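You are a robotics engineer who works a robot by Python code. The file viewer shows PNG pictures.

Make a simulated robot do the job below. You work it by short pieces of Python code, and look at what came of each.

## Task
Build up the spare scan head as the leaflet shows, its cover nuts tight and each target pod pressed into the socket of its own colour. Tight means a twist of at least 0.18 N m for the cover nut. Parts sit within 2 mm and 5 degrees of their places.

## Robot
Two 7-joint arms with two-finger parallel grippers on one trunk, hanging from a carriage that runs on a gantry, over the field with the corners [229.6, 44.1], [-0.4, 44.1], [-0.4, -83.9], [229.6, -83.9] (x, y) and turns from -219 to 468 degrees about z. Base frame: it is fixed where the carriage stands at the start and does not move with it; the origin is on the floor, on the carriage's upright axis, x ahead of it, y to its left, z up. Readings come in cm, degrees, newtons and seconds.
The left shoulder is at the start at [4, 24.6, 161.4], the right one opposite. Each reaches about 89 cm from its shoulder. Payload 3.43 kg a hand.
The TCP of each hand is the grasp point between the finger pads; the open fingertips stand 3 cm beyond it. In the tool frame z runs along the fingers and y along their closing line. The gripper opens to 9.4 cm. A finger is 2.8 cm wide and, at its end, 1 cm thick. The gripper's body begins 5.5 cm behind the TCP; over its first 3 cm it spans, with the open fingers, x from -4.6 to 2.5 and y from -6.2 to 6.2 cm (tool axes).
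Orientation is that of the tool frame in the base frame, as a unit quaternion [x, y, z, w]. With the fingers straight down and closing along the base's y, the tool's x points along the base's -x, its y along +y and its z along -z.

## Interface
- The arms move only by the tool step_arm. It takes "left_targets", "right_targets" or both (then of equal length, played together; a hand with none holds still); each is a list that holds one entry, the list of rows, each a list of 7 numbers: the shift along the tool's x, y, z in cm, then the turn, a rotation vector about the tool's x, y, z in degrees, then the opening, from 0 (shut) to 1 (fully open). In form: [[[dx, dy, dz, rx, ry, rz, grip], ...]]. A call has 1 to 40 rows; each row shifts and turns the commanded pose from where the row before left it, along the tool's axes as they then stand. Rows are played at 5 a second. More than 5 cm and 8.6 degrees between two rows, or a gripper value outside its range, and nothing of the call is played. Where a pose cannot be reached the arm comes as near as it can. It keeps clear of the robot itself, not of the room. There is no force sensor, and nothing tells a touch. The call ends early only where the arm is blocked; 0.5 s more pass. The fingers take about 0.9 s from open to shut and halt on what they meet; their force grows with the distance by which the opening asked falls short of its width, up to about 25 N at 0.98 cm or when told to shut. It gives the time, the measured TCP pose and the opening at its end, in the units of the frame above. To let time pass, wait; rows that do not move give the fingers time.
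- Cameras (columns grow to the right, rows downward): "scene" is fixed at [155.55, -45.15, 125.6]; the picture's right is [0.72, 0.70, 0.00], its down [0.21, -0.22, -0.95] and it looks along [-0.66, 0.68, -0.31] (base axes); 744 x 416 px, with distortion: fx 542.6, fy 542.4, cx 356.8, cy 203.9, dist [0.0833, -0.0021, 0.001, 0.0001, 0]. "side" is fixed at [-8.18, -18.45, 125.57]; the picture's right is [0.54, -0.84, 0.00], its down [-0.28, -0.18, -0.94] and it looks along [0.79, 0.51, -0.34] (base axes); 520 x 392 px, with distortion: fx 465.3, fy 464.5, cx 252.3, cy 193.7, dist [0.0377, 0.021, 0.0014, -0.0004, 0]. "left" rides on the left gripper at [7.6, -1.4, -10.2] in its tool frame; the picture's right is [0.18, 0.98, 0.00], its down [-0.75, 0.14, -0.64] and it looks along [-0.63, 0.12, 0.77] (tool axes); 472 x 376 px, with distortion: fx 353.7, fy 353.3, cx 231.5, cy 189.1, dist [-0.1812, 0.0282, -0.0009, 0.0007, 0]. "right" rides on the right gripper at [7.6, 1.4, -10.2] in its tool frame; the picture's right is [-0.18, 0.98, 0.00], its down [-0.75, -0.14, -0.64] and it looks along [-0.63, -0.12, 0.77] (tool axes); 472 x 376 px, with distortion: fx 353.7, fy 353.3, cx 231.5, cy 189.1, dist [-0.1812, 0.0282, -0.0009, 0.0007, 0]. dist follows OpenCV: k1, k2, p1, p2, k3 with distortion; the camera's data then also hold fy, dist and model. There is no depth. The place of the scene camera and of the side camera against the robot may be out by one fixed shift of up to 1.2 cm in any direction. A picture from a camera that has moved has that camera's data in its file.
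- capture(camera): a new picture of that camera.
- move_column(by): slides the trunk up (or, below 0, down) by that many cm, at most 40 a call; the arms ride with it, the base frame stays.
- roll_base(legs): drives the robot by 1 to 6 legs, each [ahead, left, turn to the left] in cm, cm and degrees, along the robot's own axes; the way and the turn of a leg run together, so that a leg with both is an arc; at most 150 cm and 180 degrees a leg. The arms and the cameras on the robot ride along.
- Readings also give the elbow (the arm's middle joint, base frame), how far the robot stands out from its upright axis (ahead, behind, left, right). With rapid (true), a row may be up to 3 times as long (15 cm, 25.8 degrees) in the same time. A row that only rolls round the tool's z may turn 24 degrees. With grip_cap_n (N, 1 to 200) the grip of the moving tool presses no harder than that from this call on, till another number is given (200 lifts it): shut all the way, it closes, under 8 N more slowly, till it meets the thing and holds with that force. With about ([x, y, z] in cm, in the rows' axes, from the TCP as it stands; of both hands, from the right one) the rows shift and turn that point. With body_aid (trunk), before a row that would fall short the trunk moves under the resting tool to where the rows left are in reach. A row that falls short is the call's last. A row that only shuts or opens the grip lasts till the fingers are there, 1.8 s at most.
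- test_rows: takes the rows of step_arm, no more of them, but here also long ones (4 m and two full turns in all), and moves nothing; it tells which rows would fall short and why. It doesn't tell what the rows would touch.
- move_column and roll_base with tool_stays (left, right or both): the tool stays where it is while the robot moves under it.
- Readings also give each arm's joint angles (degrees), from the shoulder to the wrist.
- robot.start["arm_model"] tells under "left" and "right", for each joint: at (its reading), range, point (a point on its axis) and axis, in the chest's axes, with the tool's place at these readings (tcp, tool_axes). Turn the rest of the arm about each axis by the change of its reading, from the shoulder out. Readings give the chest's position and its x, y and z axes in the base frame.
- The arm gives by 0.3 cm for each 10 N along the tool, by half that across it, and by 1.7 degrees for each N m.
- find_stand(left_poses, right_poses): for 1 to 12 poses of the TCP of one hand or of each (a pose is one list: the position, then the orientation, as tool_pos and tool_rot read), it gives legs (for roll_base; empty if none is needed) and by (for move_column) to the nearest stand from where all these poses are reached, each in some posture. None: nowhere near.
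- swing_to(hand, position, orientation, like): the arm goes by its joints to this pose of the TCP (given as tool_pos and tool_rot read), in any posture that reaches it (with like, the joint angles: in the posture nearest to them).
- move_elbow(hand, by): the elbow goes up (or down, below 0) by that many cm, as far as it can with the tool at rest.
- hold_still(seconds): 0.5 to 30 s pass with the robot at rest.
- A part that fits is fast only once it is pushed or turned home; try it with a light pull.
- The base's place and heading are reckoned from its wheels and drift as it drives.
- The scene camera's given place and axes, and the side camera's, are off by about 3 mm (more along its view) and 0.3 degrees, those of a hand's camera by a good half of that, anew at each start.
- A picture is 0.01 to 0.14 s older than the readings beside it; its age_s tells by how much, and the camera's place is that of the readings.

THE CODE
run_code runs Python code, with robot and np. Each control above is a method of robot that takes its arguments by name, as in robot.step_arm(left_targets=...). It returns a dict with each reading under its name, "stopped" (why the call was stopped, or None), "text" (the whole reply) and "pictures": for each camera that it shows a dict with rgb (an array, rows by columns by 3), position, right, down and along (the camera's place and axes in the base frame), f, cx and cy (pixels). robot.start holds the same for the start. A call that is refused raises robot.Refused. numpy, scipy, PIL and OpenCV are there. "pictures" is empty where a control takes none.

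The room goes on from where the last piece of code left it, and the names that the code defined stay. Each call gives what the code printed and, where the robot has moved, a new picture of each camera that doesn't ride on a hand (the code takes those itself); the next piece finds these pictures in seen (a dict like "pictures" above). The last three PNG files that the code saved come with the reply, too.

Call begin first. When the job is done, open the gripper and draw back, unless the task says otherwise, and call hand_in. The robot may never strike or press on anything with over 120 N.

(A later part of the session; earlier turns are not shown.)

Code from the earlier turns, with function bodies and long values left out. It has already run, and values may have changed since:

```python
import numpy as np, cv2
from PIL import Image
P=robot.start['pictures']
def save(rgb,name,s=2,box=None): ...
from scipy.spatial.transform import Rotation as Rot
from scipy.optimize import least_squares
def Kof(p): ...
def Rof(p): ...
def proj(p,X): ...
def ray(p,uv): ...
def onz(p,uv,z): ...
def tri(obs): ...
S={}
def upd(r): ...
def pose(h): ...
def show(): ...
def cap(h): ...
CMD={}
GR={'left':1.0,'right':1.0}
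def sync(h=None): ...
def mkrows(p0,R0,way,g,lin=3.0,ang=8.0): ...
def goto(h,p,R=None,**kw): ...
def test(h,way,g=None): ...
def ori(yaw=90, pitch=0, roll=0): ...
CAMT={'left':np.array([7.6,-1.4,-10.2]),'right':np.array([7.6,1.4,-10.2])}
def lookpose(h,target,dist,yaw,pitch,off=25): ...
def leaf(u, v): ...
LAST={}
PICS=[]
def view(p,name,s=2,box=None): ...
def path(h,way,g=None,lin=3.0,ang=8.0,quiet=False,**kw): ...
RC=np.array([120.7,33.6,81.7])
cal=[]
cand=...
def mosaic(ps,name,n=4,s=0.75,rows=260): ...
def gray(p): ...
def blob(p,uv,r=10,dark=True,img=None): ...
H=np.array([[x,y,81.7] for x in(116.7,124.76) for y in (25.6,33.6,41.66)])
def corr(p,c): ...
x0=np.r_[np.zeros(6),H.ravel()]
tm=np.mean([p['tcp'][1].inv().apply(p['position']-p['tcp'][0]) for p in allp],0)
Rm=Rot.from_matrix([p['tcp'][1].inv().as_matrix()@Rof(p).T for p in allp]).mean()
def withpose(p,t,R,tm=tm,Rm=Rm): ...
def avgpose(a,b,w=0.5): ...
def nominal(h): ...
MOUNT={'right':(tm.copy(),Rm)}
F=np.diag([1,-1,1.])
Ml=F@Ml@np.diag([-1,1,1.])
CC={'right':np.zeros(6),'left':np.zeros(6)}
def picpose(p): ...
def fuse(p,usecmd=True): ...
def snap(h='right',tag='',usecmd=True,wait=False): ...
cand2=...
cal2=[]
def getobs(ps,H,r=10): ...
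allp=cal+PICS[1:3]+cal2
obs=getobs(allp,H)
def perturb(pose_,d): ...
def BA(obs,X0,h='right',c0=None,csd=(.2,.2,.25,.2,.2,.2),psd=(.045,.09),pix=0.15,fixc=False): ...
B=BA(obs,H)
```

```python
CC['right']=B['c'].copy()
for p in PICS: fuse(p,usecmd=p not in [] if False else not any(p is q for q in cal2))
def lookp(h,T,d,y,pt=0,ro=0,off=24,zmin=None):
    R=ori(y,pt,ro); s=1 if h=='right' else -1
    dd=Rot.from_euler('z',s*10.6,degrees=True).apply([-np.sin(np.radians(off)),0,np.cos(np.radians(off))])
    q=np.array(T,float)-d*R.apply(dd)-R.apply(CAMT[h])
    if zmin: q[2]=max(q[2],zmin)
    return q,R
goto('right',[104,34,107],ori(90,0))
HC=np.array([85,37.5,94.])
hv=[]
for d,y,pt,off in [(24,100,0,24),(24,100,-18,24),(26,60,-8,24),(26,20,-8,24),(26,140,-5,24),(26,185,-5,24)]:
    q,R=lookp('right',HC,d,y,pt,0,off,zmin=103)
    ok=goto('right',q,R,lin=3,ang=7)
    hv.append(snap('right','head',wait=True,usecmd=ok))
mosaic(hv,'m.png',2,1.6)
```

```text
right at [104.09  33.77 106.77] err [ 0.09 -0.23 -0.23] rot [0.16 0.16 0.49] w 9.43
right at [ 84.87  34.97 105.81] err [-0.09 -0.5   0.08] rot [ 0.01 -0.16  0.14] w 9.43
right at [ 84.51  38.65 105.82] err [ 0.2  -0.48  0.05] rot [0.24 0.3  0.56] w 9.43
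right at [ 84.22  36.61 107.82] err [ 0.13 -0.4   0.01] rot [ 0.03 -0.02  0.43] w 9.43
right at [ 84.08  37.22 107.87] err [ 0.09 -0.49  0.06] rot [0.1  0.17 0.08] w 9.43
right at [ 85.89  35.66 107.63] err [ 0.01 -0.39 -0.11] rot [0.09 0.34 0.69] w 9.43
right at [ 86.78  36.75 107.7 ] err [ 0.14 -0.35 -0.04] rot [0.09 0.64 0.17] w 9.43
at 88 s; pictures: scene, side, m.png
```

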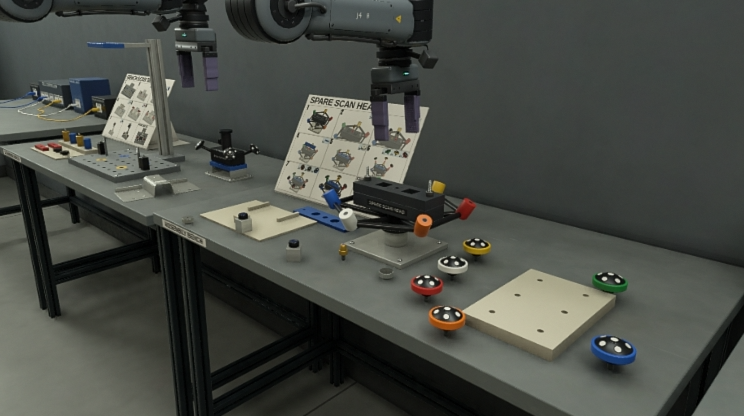

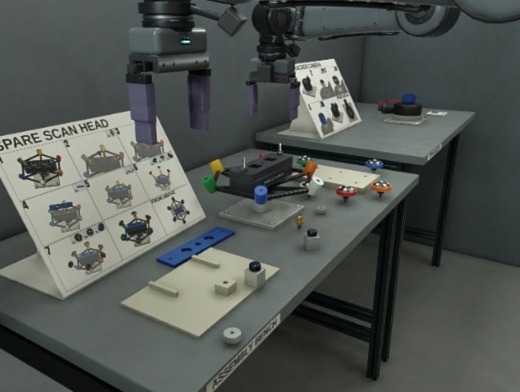

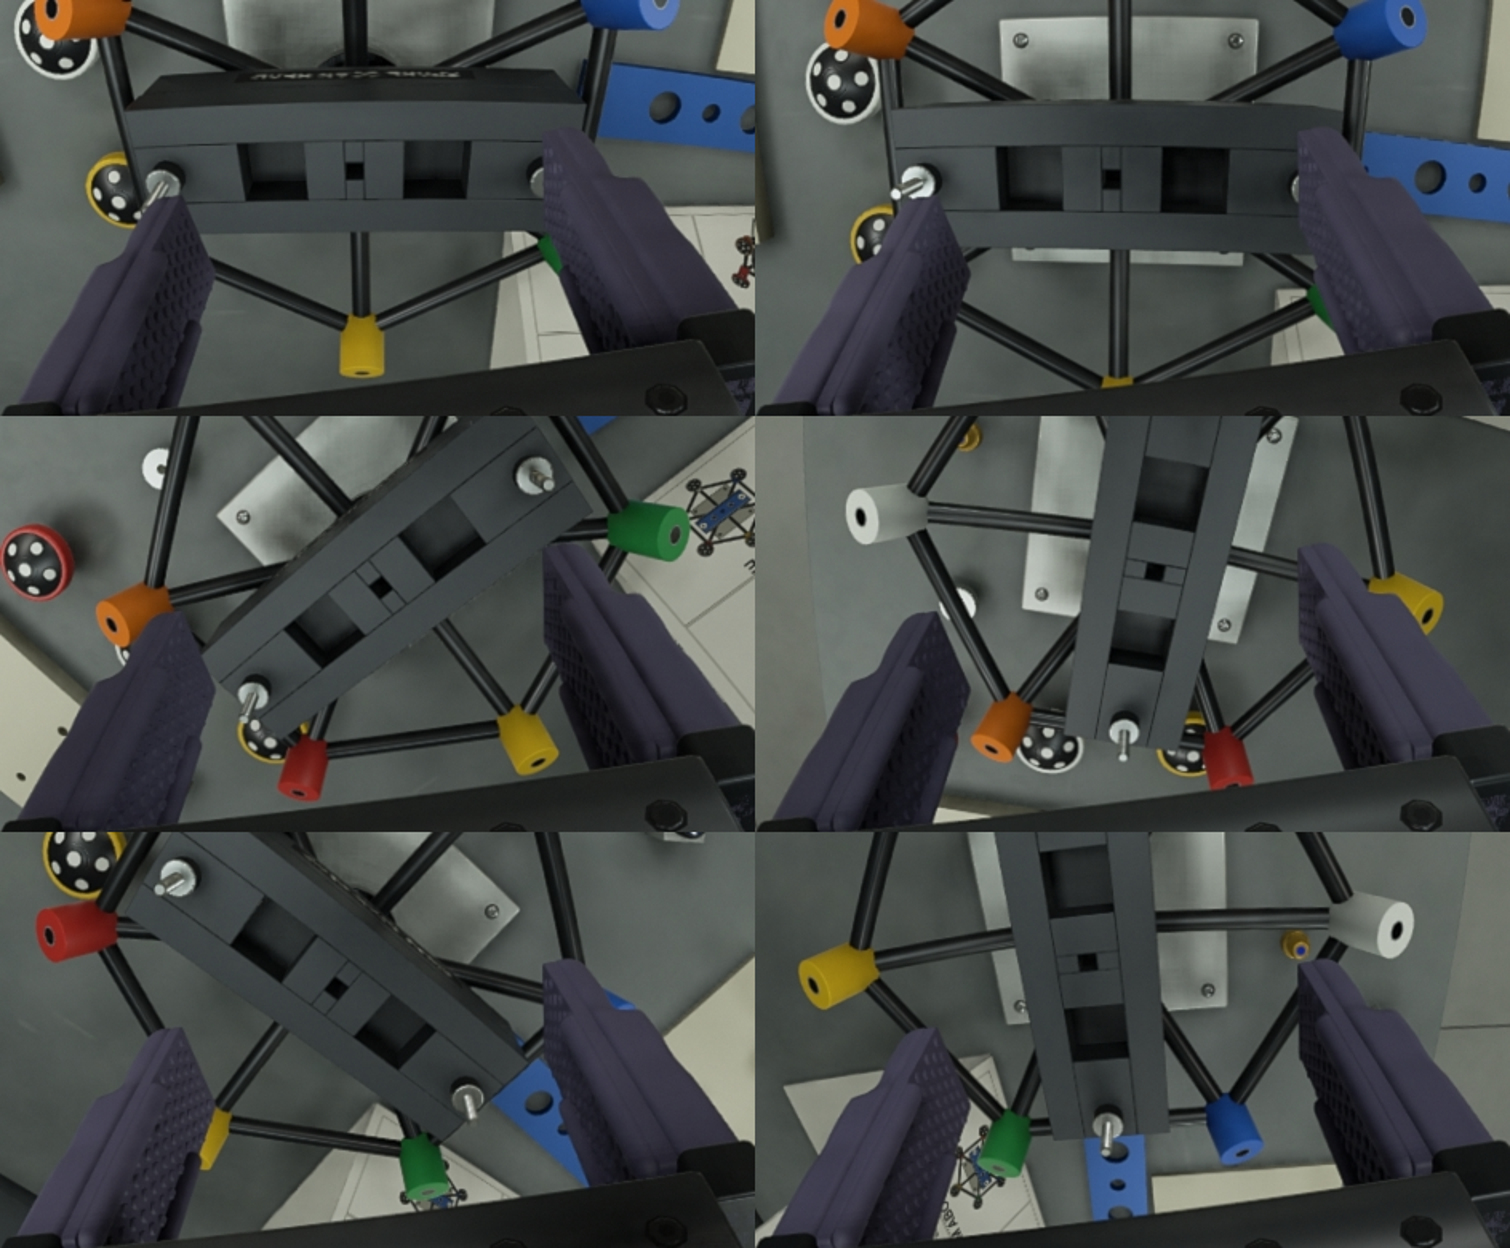

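```python
NS={'left':1,'right':1}
def sync(h=None):
    for k in ([h] if h else ['left','right']): CMD[k]=pose(k); NS[k]=1
def learn(h,m=None):
    m=pose(h) if m is None else m
    if np.linalg.norm(m[0]-CMD[h][0])>0.7: return
    NS[h]+=1; CMD[h]=avgpose(CMD[h],m,max(1/NS[h],0.15))
def path(h,way,g=None,lin=3.0,ang=8.0,quiet=False,free=True,**kw):
    if g is None: g=GR[h]
    GR[h]=g
    rows,p1,R1=mkrows(*CMD[h],way,g,lin,ang)
    for i in range(0,len(rows),40):
        r=upd(robot.step_arm(**{h+'_targets':[rows[i:i+40]]},**kw)); LAST['r']=r
        extra=[l for l in r['text'].split('\n') if not any(l.startswith(k) for k in ('clock','left_','right_','trunk travel','robot x','stands out','chest')) and 'joints allow' not in l]
        if extra: print('MSG:',extra)
        if r['stopped'] or any(('short' in e or 'out of reach' in e) for e in extra):
            sync(h); print('ended at',pose(h)[0]); return False
    CMD[h]=(p1,R1)
    p,R=pose(h)
    if not quiet: print(h,'at',p,'err',p-p1,'rot',np.degrees((R*R1.inv()).as_rotvec()),'w',S[h+'_gripper_width'])
    if np.linalg.norm(p-p1)>1.5: print('FAR OFF'); sync(h); return False
    if free: learn(h)
    return True
def snap(h='right',tag='',usecmd=True,wait=False,free=True):
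    if wait: upd(robot.hold_still(seconds=0.5))
    p=dict(cap(h)); p['h']=h; p['tcp']=pose(h); p['cmd']=CMD[h]; p['tag']=tag; p['id']=len(PICS); p['w']=S[h+'_gripper_width']; p['q']=S[h+'_joint angles']; PICS.append(p)
    p['usecmd']=usecmd and free and NS[h]>3
    fuse(p,p['usecmd'])
    if free: learn(h,picpose(p))
    return p
for p in hv: fuse(p,False); p['usecmd']=False
CMD['right']=hv[-1]['fused']; NS['right']=2
def mt(i,x,y): return (hv[i],((x-755.2*(i%2))/1.6-0.2,(y-416*(i//2))/1.6-0.2))
F={'hole':[mt(0,355,171),mt(1,1111,179),mt(2,378,586),mt(3,1155,572),mt(4,337,988),mt(5,1088,962)],
'yellow':[mt(0,362,373),mt(2,538,762),mt(3,1429,612),mt(5,815,990)],
'orange':[mt(0,45,10),mt(1,836,13),mt(2,112,624),mt(3,991,748)],
'blue':[mt(0,661,5),mt(1,1407,16),mt(5,1242,1153)],
'green':[mt(2,674,535),mt(4,428,1192),mt(5,999,1167)],
'white':[mt(3,860,515),mt(5,1396,930)],
'red':[mt(2,298,793),mt(3,1233,786),mt(4,48,936)],
'studR':[mt(0,145,208),mt(1,895,193),mt(2,244,716),mt(3,1123,757),mt(4,159,889)],
'studL':[mt(2,547,484),mt(4,473,1116),mt(5,1107,1152)],
'collR':[mt(0,163,184),mt(1,917,181),mt(2,253,692),mt(3,1124,731),mt(4,179,877)],
'collL':[mt(2,534,475),mt(4,468,1099),mt(5,1107,1125)],
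'laser':[mt(3,967,436),mt(5,1300,950)],
}
FX={}
for k,o in F.items():
    FX[k],e=tri(o); print(k,FX[k],e)
```

```text
hole [85.63 38.57 93.52] [[-1.2, -0.1], [0.7, 0.1], [1.4, -0.2], [-0.1, 0.7], [-0.3, -0.4], [0.8, 0.3]]
yellow [85.47 53.46 91.63] [[0.9, 0.5], [1.0, -1.3], [-0.6, 1.9], [-0.1, -0.9]]
orange [98.56 31.1  91.68] [[1.6, -1.5], [1.8, 2.7], [-1.5, -0.3], [-0.5, 1.8]]
blue [73.01 31.27 92.12] [[-1.8, -1.8], [0.1, 1.8], [0.4, 1.3]]
green [72.77 46.05 91.55] [[-0.0, -0.3], [-0.5, -0.5], [-0.1, 0.7]]
white [85.59 23.58 91.28] [[1.0, 0.0], [1.0, 0.1]]
red [98.56 46.13 91.56] [[0.2, -0.4], [0.1, 0.6], [0.1, -0.1]]
studR [94.05 38.6  96.48] [[-0.1, 1.4], [1.4, 0.1], [-0.4, 0.2], [0.1, -0.0], [0.2, -1.6]]
studL [77.33 38.54 96.5 ] [[-0.8, -1.0], [0.0, 2.4], [0.4, -1.6]]
collR [93.95 38.54 94.37] [[-0.7, 0.0], [1.7, 0.5], [-0.2, 0.3], [-0.3, 0.3], [-0.0, -0.4]]
collL [77.29 38.62 94.4 ] [[0.6, 0.1], [-0.7, -0.6], [0.6, 0.5]]
laser [82.09 26.42 82.99] [[-1.4, -0.2], [-1.4, -0.1]]
at 88 s; pictures: none, as the robot has not moved
```

```python
def rect(p,O,ex,ey,w,h,s=60,gain=1.0):
    O=np.array(O,float); ex=np.array(ex,float); ey=np.array(ey,float)
    W,Hh=int(w*s),int(h*s)
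    u=(np.arange(W)-(W-1)/2)/s; v=((Hh-1)/2-np.arange(Hh))/s
    U,V=np.meshgrid(u,v); X=O+U[...,None]*ex+V[...,None]*ey
    uv=proj(p,X.reshape(-1,3)).reshape(Hh,W,2).astype(np.float32)
    im=cv2.remap(p['rgb'],uv[...,0],uv[...,1],cv2.INTER_CUBIC)
    return np.clip(im.astype(float)*gain,0,255).astype(np.uint8)
def grid(im,s,step=1.0,col=(255,255,0)):
    im=im.copy(); Hh,W=im.shape[:2]
    for i in range(-30,31):
        for j in range(-30,31):
            x=int(round((W-1)/2+i*step*s)); y=int(round((Hh-1)/2+j*step*s))
            if 0<=x<W and 0<=y<Hh: cv2.circle(im,(x,y),2 if (i or j) else 3,col if (i or j) else (255,0,0),-1)
    return im
HC=np.array([85.62,38.57,93.5])
ims=[grid(rect(p,HC,[1,0,0],[0,1,0],12,5,60,2.2),60) for p in hv]
save(np.vstack([np.hstack(ims[i:i+2]) for i in(0,2,4)]),'m.png',1)
```

```text
at 88 s; pictures: m.png
```

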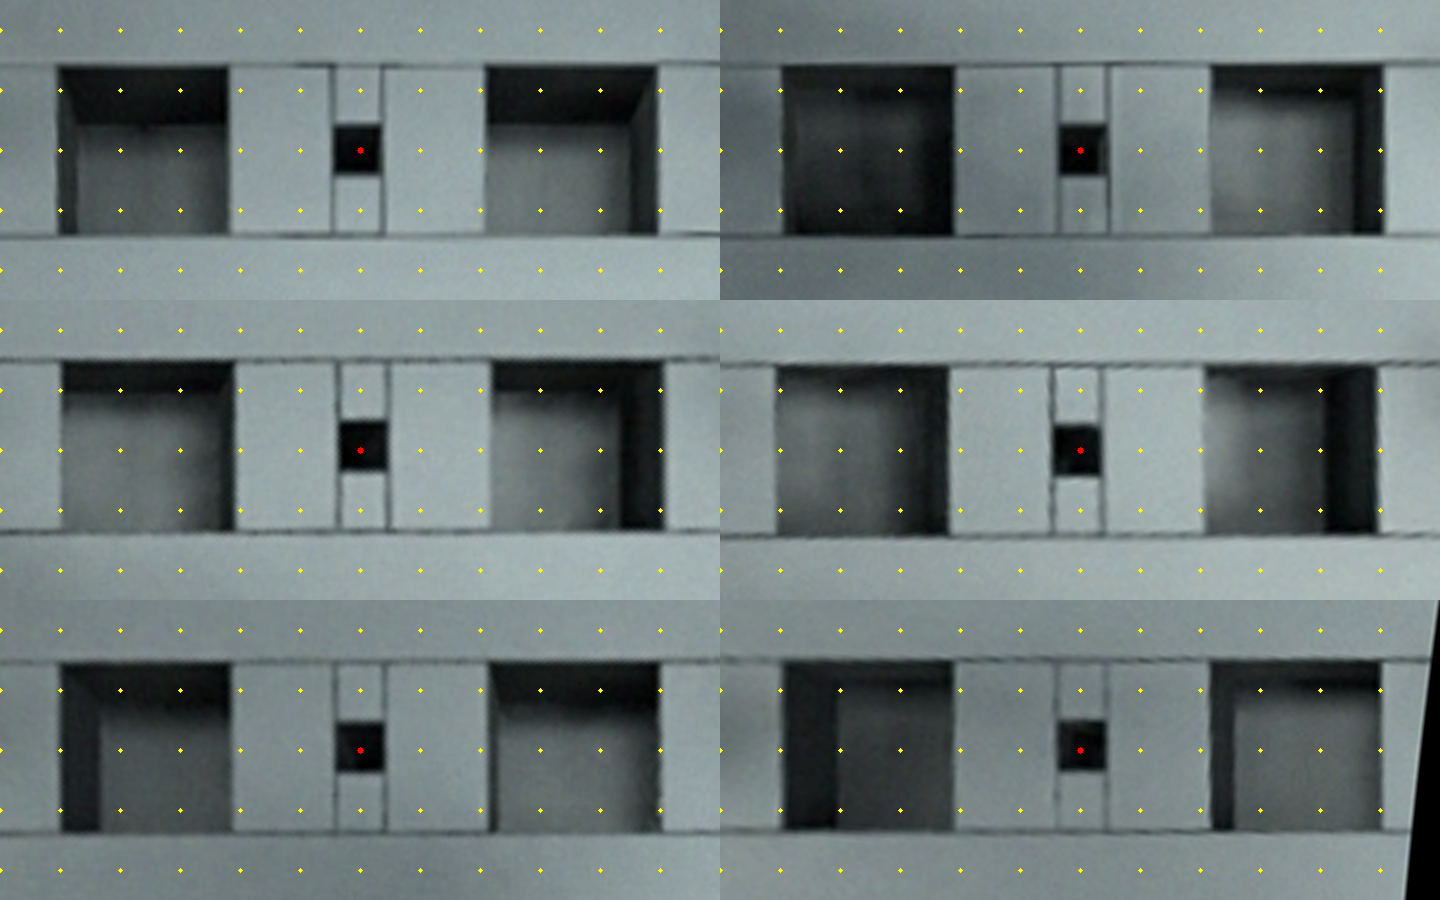

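```python
goto('right',[85,30,107],ori(110,0))
pv=[]
for T,d,y,pt in [((82,26.4,82),30,100,15),((82,26.4,82),28,100,30),((74.6,19.6,82),25,100,0),((93.9,26.2,81),28,100,25)]:
    q,R=lookp('right',T,d,y,pt,0,26); print(q)
    test('right',[(q,R)])
```

```text
right at [ 85.14  29.89 107.16] err [ 0.14 -0.11  0.16] rot [ 0.12 -0.23  0.36] w 9.43
[82.64 16.88 96.81]
every row is in reach
[83.13 15.07 92.73]
every row is in reach
[74.54 16.37 94.27]
every row is in reach
[94.86 15.84 92.68]
every row is in reach
at 90 s; pictures: scene, side
```

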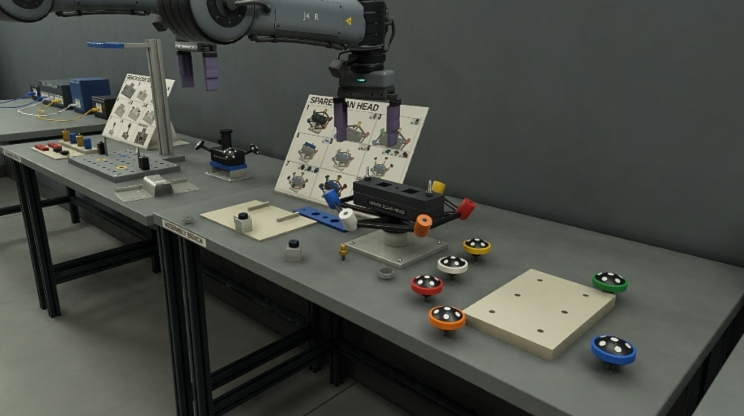

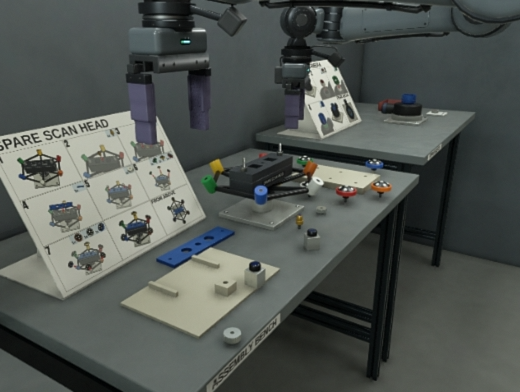

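```python
def boxpts(x,y,z,st=0.4):
    g=[np.linspace(a,b,max(2,int(np.ceil((b-a)/st))+1)) for a,b in(x,y,z)]
    X,Y,Z=np.meshgrid(*g,indexing='ij'); m=np.ones(X.shape,bool); m[1:-1,1:-1,1:-1]=False
    return np.c_[X[m],Y[m],Z[m]]
def handpts(h,w):
    s=1 if h=='right' else -1; out={}
    f=[]
    for sg in(1,-1):
        a=boxpts((-1.4,1.4),(w/2,w/2+1.0),(0.8,3)); b=boxpts((-1.5,1.5),(w/2,w/2+1.7),(-5.5,0.8),0.6)
        f+= [a*[1,sg,1],b*[1,sg,1]]
    out['fing']=np.vstack(f)
    out['body']=np.vstack([boxpts((-4.6,2.5),(-6.4,6.4),(-8.5,-5.5),0.8),boxpts((-5,4),(-6,6),(-22,-8.5),1.5)])
    out['cam']=boxpts((5.5,11.5),(1.4*s-3,1.4*s+3),(-15,-8.5),1.0)
    return out
def dcap(P,a,b,r):
    a=np.array(a,float);b=np.array(b,float); t=np.clip((P-a)@(b-a)/((b-a)@(b-a)),0,1)
    return np.linalg.norm(P-a-t[:,None]*(b-a),axis=1)-r
def dcyl(P,a,b,r):
    a=np.array(a,float);b=np.array(b,float); L=np.linalg.norm(b-a); u=(b-a)/L
    t=(P-a)@u; rad=np.linalg.norm(P-a-t[:,None]*u,axis=1)-r; ax=np.abs(t-L/2)-L/2
    return np.hypot(np.maximum(rad,0),np.maximum(ax,0))+np.minimum(np.maximum(rad,ax),0)
def dbox(P,c,hs,R=None):
    q=P-np.array(c,float)
    if R is not None: q=R.inv().apply(q)
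    q=np.abs(q)-np.array(hs); return np.linalg.norm(np.maximum(q,0),axis=1)+np.minimum(q.max(1),0)
SOCK={'red':30,'yellow':90,'green':150,'blue':210,'white':270,'orange':330}
def sockpose(k,tilt=35,rad=14.95,z=91.55):
    a=np.radians(SOCK[k]); e=np.array([np.cos(a),np.sin(a),0]); t=np.radians(tilt)
    return np.r_[HC[:2],z]+rad*e, e*np.sin(t)+np.array([0,0,np.cos(t)])
OB={'table':('box',(85,42,78),(60,31,2.1)),'body':('box',HC-[0,0,2.3],(9.8,2.9,2.3)),'plate':('box',(85.6,38.6,80.6),(7.2,7.2,0.6)),'post':('cyl',(85.6,38.6,80),(85.6,38.6,89),2.5),
    'studL':('cyl',HC+[-8.35,0,0],HC+[-8.35,0,3.1],0.35),'studR':('cyl',HC+[8.35,0,0],HC+[8.35,0,3.1],0.35),'collL':('cyl',HC+[-8.35,0,0],HC+[-8.35,0,.9],0.8),'collR':('cyl',HC+[8.35,0,0],HC+[8.35,0,.9],0.8),
    'rack':('box',(120.66,33.6,80.9),(7.2,11.2,1.0)),
    'leaflet':('box',(53.7,55,94.2),(21,0.5,15.2),Rot.from_euler('z',4.4,degrees=True)*Rot.from_euler('x',-27.5,degrees=True))}
ks=list(SOCK)
def mkframe(**kw):
    for i,k in enumerate(ks):
        m,a=sockpose(k,**kw); m2,a2=sockpose(ks[(i+1)%6],**kw)
        OB['s_'+k]=('cyl',m-3.3*a,m,1.35); OB['ring_'+k]=('cap',m-3*a,m2-3*a2,0.55); OB['spoke_'+k]=('cap',m-3*a,np.r_[HC[:2],86.5],0.55)
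mkframe()
POD={'yellow':onz(PICS[1],(272,122),84.2)[:2],'white':onz(PICS[1],(236,20),84.2)[:2],'green':onz(PICS[2],(192,137),84.2)[:2],'blue':onz(cal[10],(72,81),84.2)[:2],'red':onz(cal2[7],(411,53),84.2)[:2],'orange':np.array([114,17.4])}
print(POD)
for k,v in POD.items(): OB['pod_'+k]=('cyl',(*v,80),(*v,85.2),2.6)
OB['laser']=('cyl',(82.1,26.4,80),(82.1,26.4,83.6),0.8)
OB['cam1']=('cyl',(74.6,19.6,80),(74.6,19.6,84.3),1.9); OB['cam2']=('cyl',(54.7,21.2,80),(54.7,21.2,84.8),1.9)
OB['nutA']=('cyl',(93.9,26.2,80),(93.9,26.2,81.3),1.4); OB['nutB']=('cyl',(39.7,15.5,80),(39.7,15.5,81.3),1.4)
DF={'box':dbox,'cyl':dcyl,'cap':dcap}
def clear(h,p,R,w=None,skip=(),n=3):
    hp=handpts(h,GR[h]*9.4 if w is None else w); out=[]
    for part,pts in hp.items():
        Pw=p+R.apply(pts)
        for k,o in OB.items():
            if k in skip: continue
            out.append((round(float(DF[o[0]](Pw,*o[1:]).min()),2),part,k))
    return sorted(out)[:n]
def pathclear(h,way,w=None,skip=(),start=None):
    p0,R0=CMD[h] if start is None else start; worst=(99,)
    for wv in way:
        p1,R1=np.array(wv[0],float),wv[1]; rv=(R0.inv()*R1).as_rotvec()
        n=max(1,int(max(np.linalg.norm(p1-p0)/1.5,np.degrees(np.linalg.norm(rv))/8)))
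        for i in range(1,n+1):
            c=clear(h,p0+(p1-p0)*i/n,R0*Rot.from_rotvec(rv*i/n),w,skip,1)[0]
            if c[0]<worst[0]: worst=c
        p0,R0=p1,R1
    return worst
def go(h,*way,margin=0.8,skip=(),w=None,**kw):
    way=[(np.array(x[0],float),x[1] if x[1] is not None else CMD[h][1],*x[2:]) for x in way]
    if w is None and kw.get('g') is not None: w=max(kw['g']*9.4,0)
    if w is None: w=S[h+'_gripper_width']
    c=pathclear(h,way,w,skip)
    if c[0]<margin: raise RuntimeError(f'too close {c}')
    return path(h,way,**kw)
for T,d,y,pt in [((82,26.4,82),30,100,15),((82,26.4,82),27,100,35),((74.6,19.6,82),25,100,0),((93.9,26.2,81),28,100,25)]:
    q,R=lookp('right',T,d,y,pt,0,26)
    way=[(q,R)] if pv else [([83,17,104],ori(100,10)),(q,R)]
    ok=go('right',*way); pv.append(snap('right',wait=True))
mosaic(pv,'m.png',2,1.6)
```

```text
{'yellow': array([101.59,  44.22]), 'white': array([103.36,  33.87]), 'green': array([125.95,  46.34]), 'blue': array([133.71,  26.01]), 'red': array([105.58,  24.01]), 'orange': array([114. ,  17.4])}
right at [82.68 16.78 96.95] err [ 0.04 -0.1   0.14] rot [0.08 0.07 0.07] w 9.43
right at [83.23 15.1  91.17] err [ 0.02  0.04 -0.04] rot [0.04 0.04 0.14] w 9.43
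right at [74.7  16.47 94.4 ] err [0.16 0.1  0.13] rot [-0.24 -0.1   0.14] w 9.43
right at [94.94 15.87 92.51] err [ 0.08  0.03 -0.17] rot [0.16 0.15 0.25] w 9.43
at 99 s; pictures: scene, side, m.png
```

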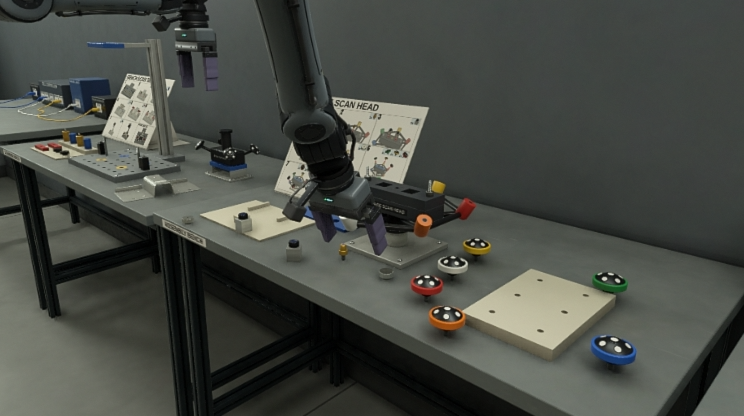

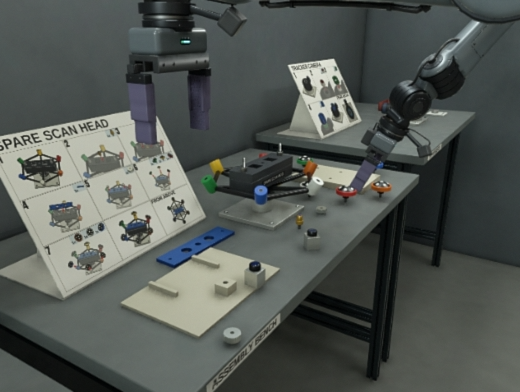

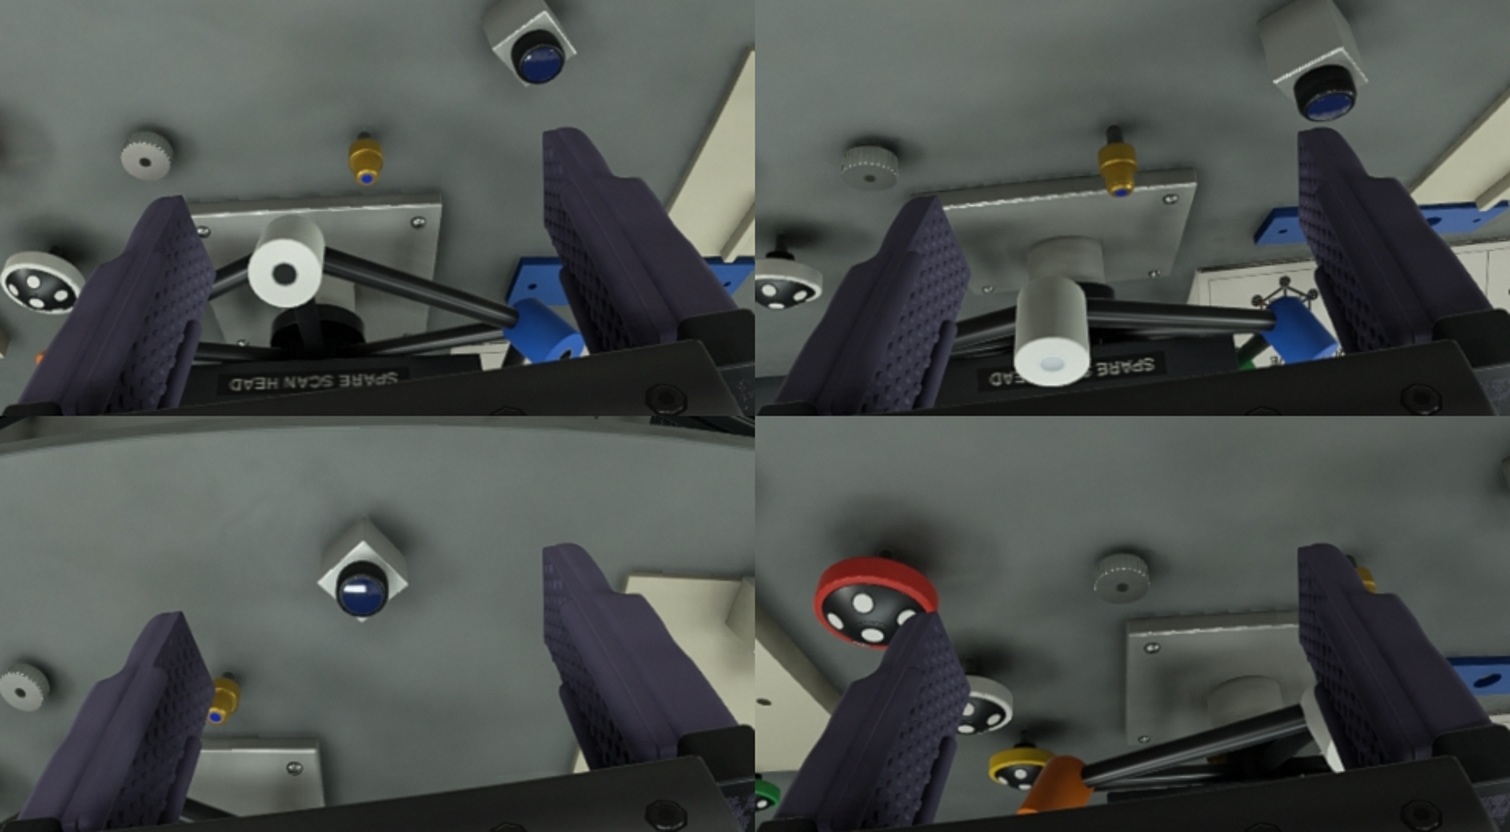

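```python
def mv(ps,i,x,y): return (ps[i],((x-755.2*(i%2))/1.6-0.2,(y-416*(i//2))/1.6-0.2))
print('laser lens',tri([mv(pv,0,367,178),mv(pv,1,1122,192),mv(pv,2,215,717),mt(5,1300,950)]))
print('nutA',tri([mv(pv,0,145,162),mv(pv,1,870,178),mv(pv,2,20,692),mv(pv,3,1123,587)]))
print('cam1 lens',tri([mv(pv,0,541,64),mv(pv,1,1330,106),mv(pv,2,362,595)]))
print('white',tri([mv(pv,0,284,273),mv(pv,1,1052,364),mt(3,860,515),mt(5,1396,930)]))
def sideview(p,A,z0,z1,w=4,s=80,gain=1.4):
    d=np.r_[A[:2]-p['position'][:2],0]; d/=np.linalg.norm(d); ex=np.array([d[1],-d[0],0])
    return grid(rect(p,[A[0],A[1],(z0+z1)/2],ex,[0,0,1],w,z1-z0,s,gain),s)
L=tri([mv(pv,0,367,178),mv(pv,1,1122,192),mv(pv,2,215,717),mt(5,1300,950)])[0]
N=tri([mv(pv,0,145,162),mv(pv,1,870,178),mv(pv,2,20,692),mv(pv,3,1123,587)])[0]
C1=tri([mv(pv,0,541,64),mv(pv,1,1330,106),mv(pv,2,362,595)])[0]
save(np.hstack([sideview(pv[1],L,79,85),sideview(pv[0],L,79,85),sideview(pv[1],N,79,85),sideview(pv[1],C1,79,85,5)]),'m.png',1)
```

```text
laser lens (array([82.22, 26.31, 83.37]), [[-0.3, 0.7], [-0.0, -1.3], [0.5, 0.9], [0.6, -0.1]])
nutA (array([93.93, 25.95, 81.53]), [[-0.2, 0.2], [-0.3, -0.7], [-0.4, 0.8], [0.7, -0.5]])
cam1 lens (array([74.9 , 19.42, 84.07]), [[-0.1, 0.1], [0.9, -0.7], [-0.7, 0.6]])
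white (array([85.63, 23.63, 91.44]), [[0.5, 1.0], [0.9, -1.5], [0.7, 1.1], [1.3, 0.1]])
at 99 s; pictures: m.png
```

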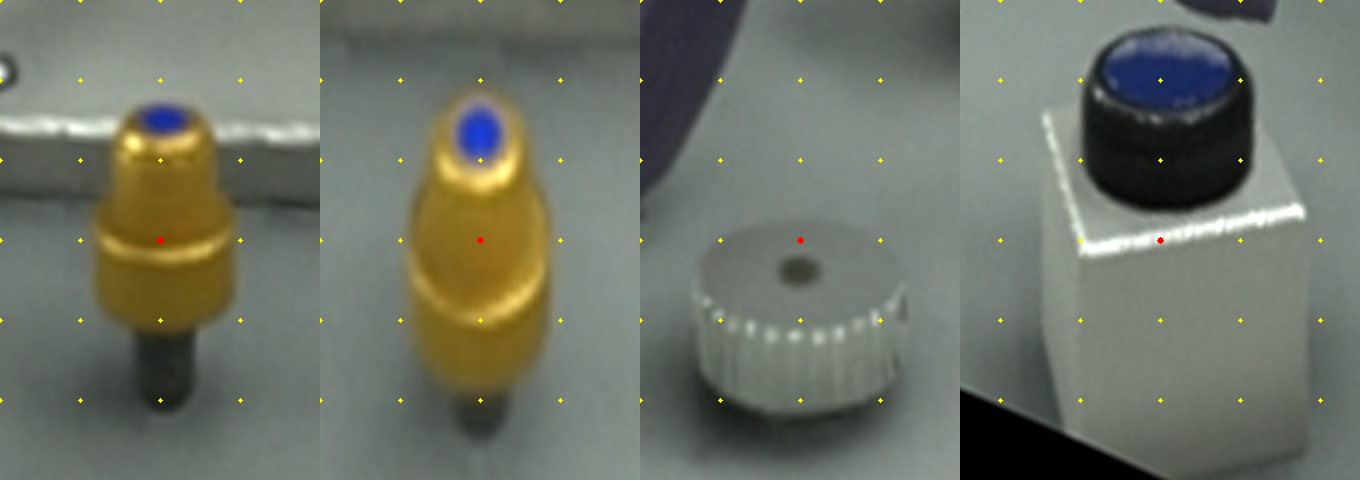

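```python
def toolcam(p):
    q=corr(withpose(p,np.zeros(3),Rot.identity(),*MOUNT[p['h']]),CC[p['h']]); return q
def overlay(p,curves,name,box=None,s=4,gain=1.3,cam=None,ret=False):
    cam=p if cam is None else cam
    if box is None: box=(0,0,p['rgb'].shape[1],260)
    box=[int(b) for b in box]
    im=np.array(Image.fromarray(np.clip(p['rgb']*float(gain),0,255).astype(np.uint8)).crop(box).resize((int((box[2]-box[0])*s),int((box[3]-box[1])*s)),Image.BICUBIC))
    for c in curves:
        col=(255,0,0)
        if isinstance(c,tuple): c,col=c
        uv=(proj(cam,c)-box[:2]+0.5)*s-0.5
        if len(uv)==1: cv2.circle(im,tuple(np.round(uv[0]*16).astype(int).tolist()),32,col,-1,cv2.LINE_AA,4)
        else: cv2.polylines(im,[np.round(uv*16).astype(np.int32)],False,col,1,cv2.LINE_AA,4)
    if ret: return im
    Image.fromarray(im).save(name)
def seg(*pts,n=6):
    pts=np.array(pts,float); return np.vstack([np.linspace(a,b,n) for a,b in zip(pts[:-1],pts[1:])])
def circ(c,r,a=(0,0,1),n=48):
    a=np.array(a,float); a/=np.linalg.norm(a); e=np.cross(a,[0,1,0] if abs(a[1])<0.9 else [1,0,0]); e/=np.linalg.norm(e); f=np.cross(a,e)
    t=np.linspace(0,2*np.pi,n+1); return np.array(c,float)+r*(np.cos(t)[:,None]*e+np.sin(t)[:,None]*f)
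def fingers(w):
    out=[]
    for s in(1,-1):
        y=s*w/2; out+=[seg((1.4,y,-3),(1.4,y,3),(-1.4,y,3),(-1.4,y,-3)),seg((1.4,y,3),(1.4,y+s,3),(1.4,y+s,1))]
    return out
p=cal[0]; overlay(p,fingers(9.43),'m.png',s=3,cam=toolcam(p),gain=1.6)
L=np.array([82.23,26.32,80.0])
def apexpose(A,R):  # TCP so that the low fingertip corner is at A
    return np.array(A,float)-R.apply([1.4,0,3])
for y in (45,60,70,80,90,100):
    print(y,[ (pt,)+clear('right',apexpose(L+[0,0,1.45],ori(y,pt)),ori(y,pt),3.6,('laser','table'),1)[0] for pt in (25,35,45,55)])
```

```text
45 [(25, -0.54, 'body', 's_white'), (35, -0.02, 'body', 's_white'), (45, 1.05, 'cam', 'cam1'), (55, 0.31, 'cam', 'cam1')]
60 [(25, -0.96, 'body', 's_white'), (35, -0.35, 'body', 's_white'), (45, 0.41, 'body', 's_white'), (55, 0.46, 'cam', 'cam1')]
70 [(25, -0.97, 'body', 's_white'), (35, -0.58, 'body', 's_white'), (45, 0.02, 'body', 's_white'), (55, 1.06, 'cam', 'cam1')]
80 [(25, -1.12, 'fing', 's_white'), (35, -0.91, 'body', 's_white'), (45, -0.25, 'body', 's_white'), (55, 0.53, 'body', 's_white')]
90 [(25, -1.16, 'fing', 's_white'), (35, -1.15, 'body', 's_white'), (45, -0.62, 'body', 's_white'), (55, 0.22, 'body', 's_white')]
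100 [(25, -1.2, 'fing', 's_white'), (35, -1.11, 'fing', 's_white'), (45, -1.01, 'body', 's_white'), (55, -0.17, 'body', 's_white')]
at 99 s; pictures: m.png
```

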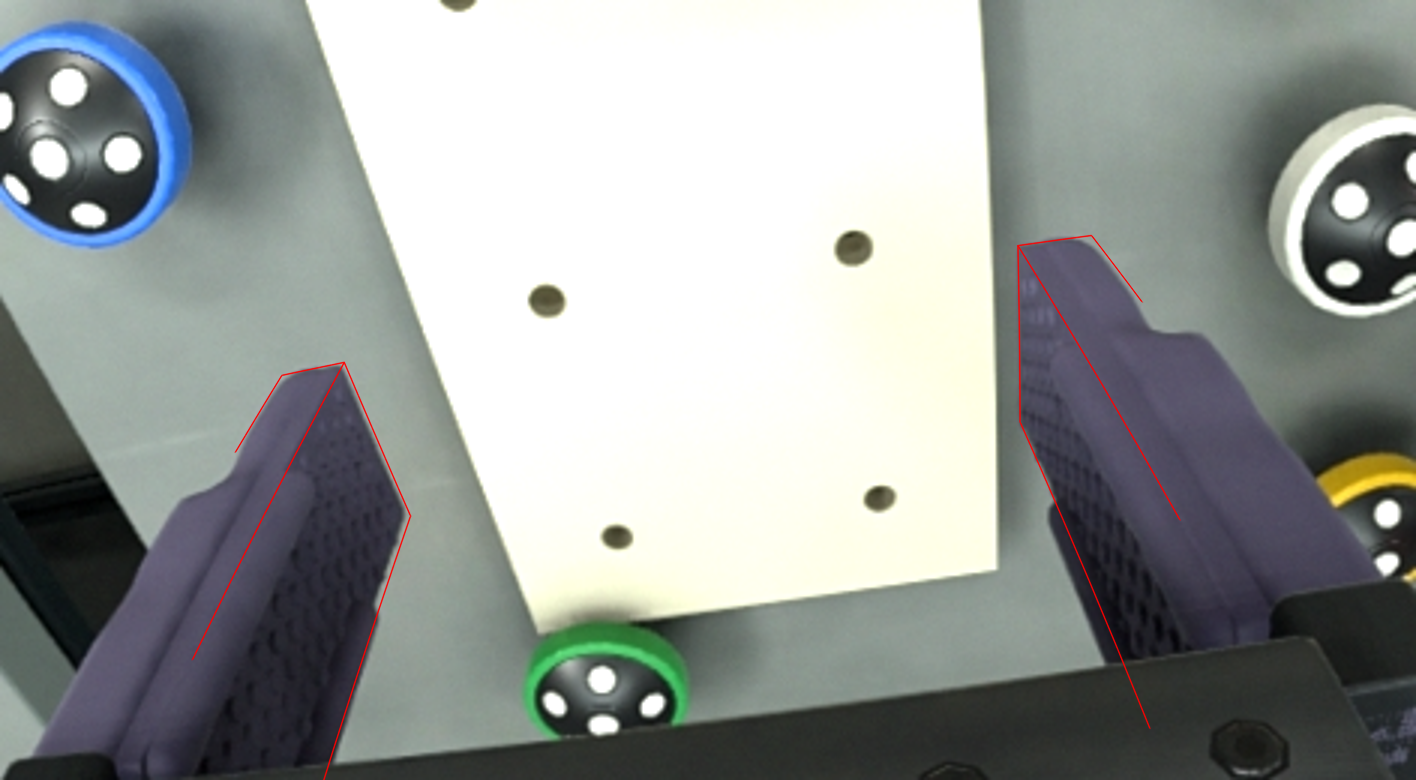

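```python
def fitcam(p,pairs):
    X=np.array([a for a,b in pairs],float); U=np.array([b for a,b in pairs],float)
    f=lambda c: np.r_[(proj(corr(p,c),X)-U).ravel(),c[:3]/2,c[3:]/1]
    s=least_squares(f,np.zeros(6)); print(s.x,f(s.x)[:-6].round(1)); return s.x
def a3(x,y): return (170+(x+.5)/3-.5,80+(y+.5)/3-.5)
def b3(x,y): return ((x+.5)/3-.5,90+(y+.5)/3-.5)
scp=[((116.69,25.65,81.9),a3(966,694)),((116.68,33.61,81.9),a3(1042,645)),((116.67,41.58,81.9),a3(1110,600)),((124.65,25.66,81.9),a3(1111,752)),((124.64,33.62,81.9),a3(1183,695)),((124.63,41.58,81.9),a3(1246,646)),
 ((85.63,23.63,91.5),a3(527,402)),((98.56,31.1,91.55),a3(763,420)),((85.62,38.57,93.5),a3(681,323)),((77.3,38.57,96.5),a3(593,260)),((93.97,38.57,96.5),a3(780,300)),((74.9,19.42,84.07),a3(372,484))]
sdp=[((85.63,23.63,91.5),b3(954,271)),((72.7,31.1,91.55),b3(783,299)),((72.7,46.05,91.55),b3(620,266)),((77.3,38.57,96.5),b3(732,203)),((93.97,38.57,96.5),b3(840,161)),((74.9,19.42,84.07),b3(936,421)),((93.93,25.95,81.53),b3(964,355)),((82.22,26.31,83.4),b3(898,377)),((116.69,25.65,81.9),b3(1068,278))]
FC={'scene':fitcam(P['scene'],scp),'side':fitcam(P['side'],sdp)}
def fixed(k,p=None):
    p=cap(k) if p is None else p
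    return corr(p,FC[k])
def boxedges(x,y,z):
    c=lambda i,j,k:(x[i],y[j],z[k])
    return [seg(c(0,0,0),c(1,0,0),c(1,1,0),c(0,1,0),c(0,0,0),c(0,0,1),c(1,0,1),c(1,1,1),c(0,1,1),c(0,0,1)),seg(c(1,0,0),c(1,0,1)),seg(c(1,1,0),c(1,1,1)),seg(c(0,1,0),c(0,1,1))]
t,R=pose('right')
cs=boxedges((-4.6,2.5),(-6.2,6.2),(-8.5,-5.5))+boxedges((5.5,11.5),(-1.6,4.4),(-15,-8.5))+fingers(9.43)
cs=[t+R.apply(c) for c in cs]
a=overlay(fixed('scene'),cs,None,(270,130,410,270),5,ret=True); b=overlay(fixed('side'),cs,None,(330,70,470,210),5,ret=True)
Image.fromarray(np.hstack([a,b])).save('m.png')
for y in (0,15,30,40,50,55,60,65):
    print(y,[ (pt,)+clear('right',apexpose(L+[0,0,1.45],ori(y,pt)),ori(y,pt),3.4,('laser',),2)[0] for pt in (30,35,40,45,50,55)])
```

```text
[ 0.33  0.28  0.44  0.12  0.1  -0.19] [ 0.3  0.4  0.1 -0.1 -0.   0.  -0.1  0.1 -0.2  0.1  0.1 -0.3  0.1 -0.5 -0.2 -0.5 -0.1 -0.2  0.1  0.1 -0.2  1.   0.1 -0.1]
[ 0.34  0.62 -0.18  0.31  0.07  0.3 ] [-0.1  0.3 -0.2  0.3 -0.3 -0.4 -0.   0.5  0.   0.1  0.4 -0.1  0.3 -0.6  0.  -0.3 -0.2  0.3]
0 [(30, -0.52, 'body', 's_blue'), (35, -0.69, 'body', 's_blue'), (40, -0.77, 'body', 's_blue'), (45, -0.68, 'body', 's_blue'), (50, -0.86, 'body', 's_blue'), (55, -0.92, 'body', 's_blue')]
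15 [(30, -0.38, 'body', 'ring_blue'), (35, -0.41, 'body', 's_blue'), (40, -0.43, 'body', 's_blue'), (45, -0.48, 'body', 's_blue'), (50, -0.46, 'body', 's_blue'), (55, -0.51, 'body', 's_blue')]
30 [(30, -0.31, 'fing', 'ring_blue'), (35, 0.07, 'fing', 'ring_blue'), (40, 0.3, 'body', 'ring_blue'), (45, 0.58, 'body', 'ring_blue'), (50, 0.69, 'cam', 'cam1'), (55, -0.33, 'cam', 'table')]
40 [(30, -0.28, 'body', 's_white'), (35, 0.09, 'body', 's_white'), (40, 0.76, 'body', 's_white'), (45, 1.05, 'cam', 'cam1'), (50, 0.64, 'cam', 'cam1'), (55, -0.33, 'cam', 'table')]
50 [(30, -0.36, 'body', 's_white'), (35, -0.14, 'body', 's_white'), (40, 0.28, 'body', 's_white'), (45, 0.91, 'body', 's_white'), (50, 0.65, 'cam', 'cam1'), (55, -0.33, 'cam', 'table')]
55 [(30, -0.47, 'body', 's_white'), (35, -0.21, 'body', 's_white'), (40, 0.13, 'body', 's_white'), (45, 0.66, 'body', 's_white'), (50, 0.71, 'cam', 'cam1'), (55, -0.33, 'cam', 'table')]
60 [(30, -0.64, 'body', 's_white'), (35, -0.35, 'body', 's_white'), (40, 0.02, 'body', 's_white'), (45, 0.41, 'body', 's_white'), (50, 0.85, 'cam', 'cam1'), (55, -0.33, 'cam', 'table')]
65 [(30, -0.79, 'body', 's_white'), (35, -0.42, 'body', 's_white'), (40, -0.2, 'body', 's_white'), (45, 0.27, 'body', 's_white'), (50, 0.76, 'body', 's_white'), (55, -0.33, 'cam', 'table')]
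at 99 s; pictures: m.png
```

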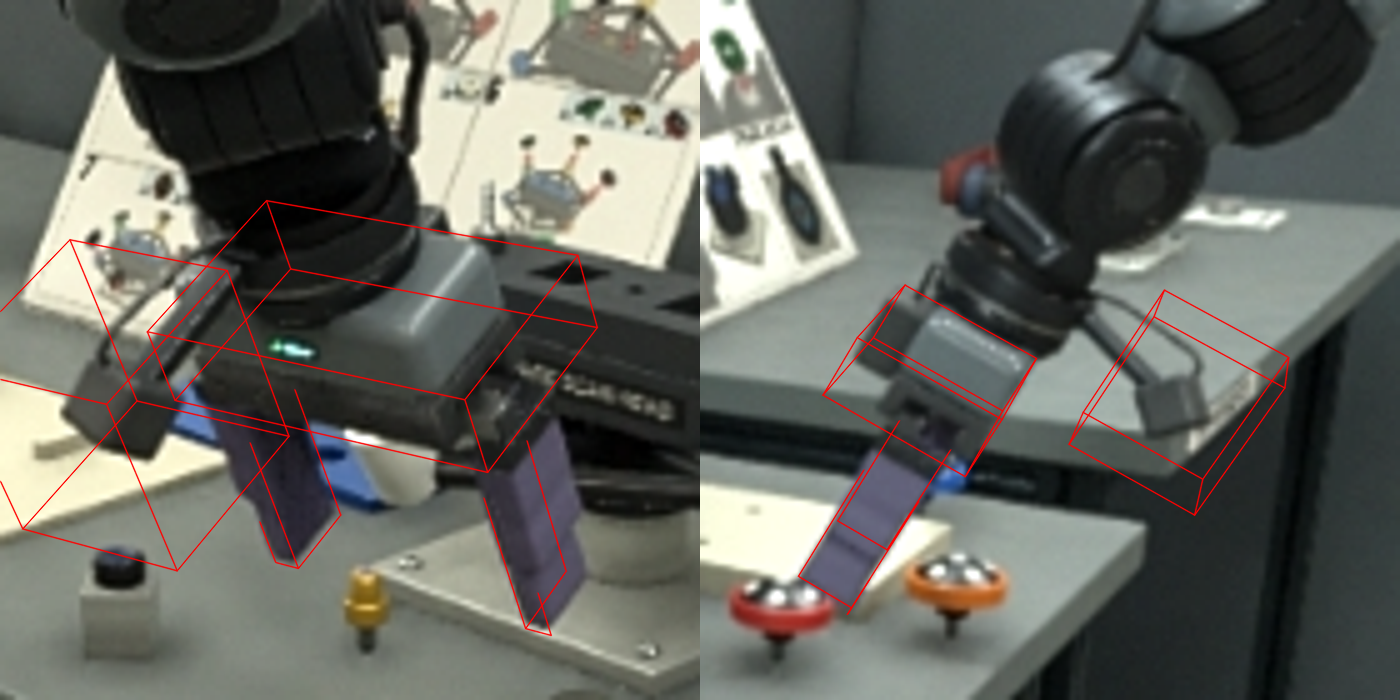

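```python
def handpts(h,w):
    s=1 if h=='right' else -1; out={}
    f=[]
    for sg in(1,-1):
        a=boxpts((-1.4,1.4),(w/2,w/2+1.0),(0.8,3)); b=boxpts((-1.5,1.5),(w/2,w/2+1.7),(-5.5,0.8),0.6)
        f+= [a*[1,sg,1],b*[1,sg,1]]
    out['fing']=np.vstack(f)
    out['body']=np.vstack([boxpts((-2.5,2.5),(-6.3,6.3),(-8.5,-5.5),0.8),boxpts((-4.6,0),(-6.2,6.2),(-8.5,-6.3),0.8),boxpts((-5,4),(-5.5,5.5),(-22,-8.5),1.5)])
    out['cam']=boxpts((6.3,10.6),(1.4*s-1.9,1.4*s+1.9),(-13.5,-9.1),0.8)
    return out
Rg=ori(50,48); pg=apexpose(L+[0,0,1.45],Rg)
print(clear('right',pg,Rg,3.4,('laser',),4))
zt=Rg.apply([0,0,1])
pre=pg-7*zt
go('right',([80,14,96],ori(70,35)),(pre,Rg),g=0.38)
a=snap('right',wait=True)
go('right',(pg-3.5*zt,Rg),skip=('laser',),margin=0.7)
b=snap('right',wait=True)
def lasercurves(L,a=(0,0,1)):
    a=np.array(a,float)
    return [circ(L+a*z,r,a) for z,r in [(0,.36),(1.3,.87),(2.3,.87),(3.42,.3)]]
def around(p,X,r):
    u,v=proj(p,X)[0]; return (u-r,v-r,u+r,v+r)
Image.fromarray(np.hstack([overlay(q,lasercurves(L),None,around(q,L+[0,0,1.8],60),6,ret=True) for q in(a,b)])).save('m.png')
print(S['right_joint angles'])
```

```text
[(1.34, 'cam', 'cam1'), (1.35, 'fing', 'table'), (2.07, 'body', 's_white'), (2.3, 'body', 'cam1')]
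right at [78.07 21.04 89.22] err [ 0.01 -0.3   0.04] rot [-0.14 -0.05 -0.24] w 3.55
right at [79.75 23.11 86.72] err [ 0.02 -0.23 -0.12] rot [-0.21 -0.02 -0.08] w 3.55
Traceback (most recent call last):
  File "code25", line 25, in <module>
    Image.fromarray(np.hstack([overlay(q,lasercurves(L),None,around(q,L+[0,0,1.8],60),6,ret=True) for q in(a,b)])).save('m.png')
                    ~~~~~~~~~^^^^^^^^^^^^^^^^^^^^^^^^^^^^^^^^^^^^^^^^^^^^^^^^^^^^^^^^^^^^^^^^^^^^^^^^^^^^^^^^^^^^
ValueError: all the input array dimensions except for the concatenation axis must match exactly, but along dimension 0, the array at index 0 has size 714 and the array at index 1 has size 720
at 104 s; pictures: scene, side
```

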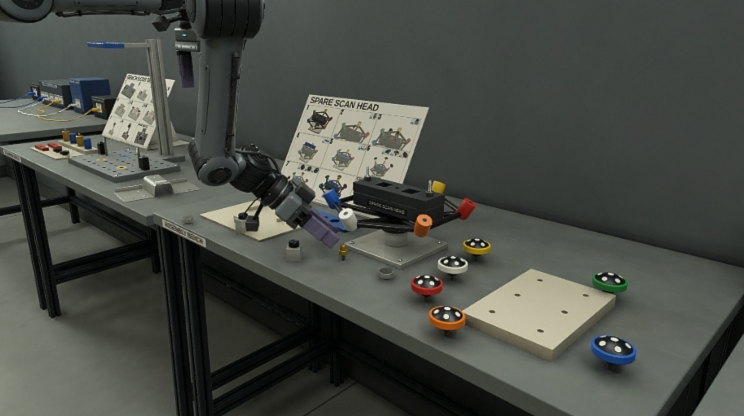

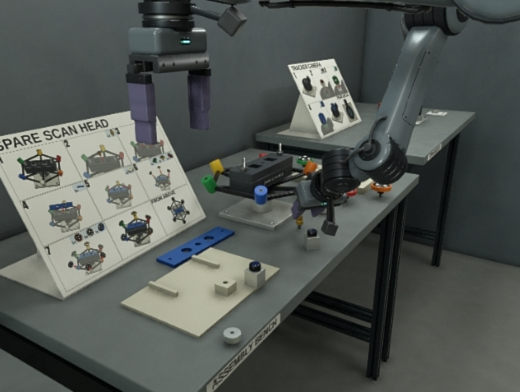

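```python
def around(p,X,r):
    u,v=np.round(proj(p,X)[0]).astype(int); return (u-r,v-r,u+r,v+r)
def hs(ims,name='m.png'):
    Hh=max(i.shape[0] for i in ims)
    Image.fromarray(np.hstack([np.pad(i,((0,Hh-i.shape[0]),(0,4),(0,0))) for i in ims])).save(name)
hs([overlay(q,lasercurves(L),None,around(q,L+[0,0,1.8],60),6,ret=True) for q in(a,b)])
print(S['right_joint angles'])
```

```text
[1.6, -6.9, -73.5, 26.6, 60.5, -38.2, 75.9]
at 104 s; pictures: m.png
```

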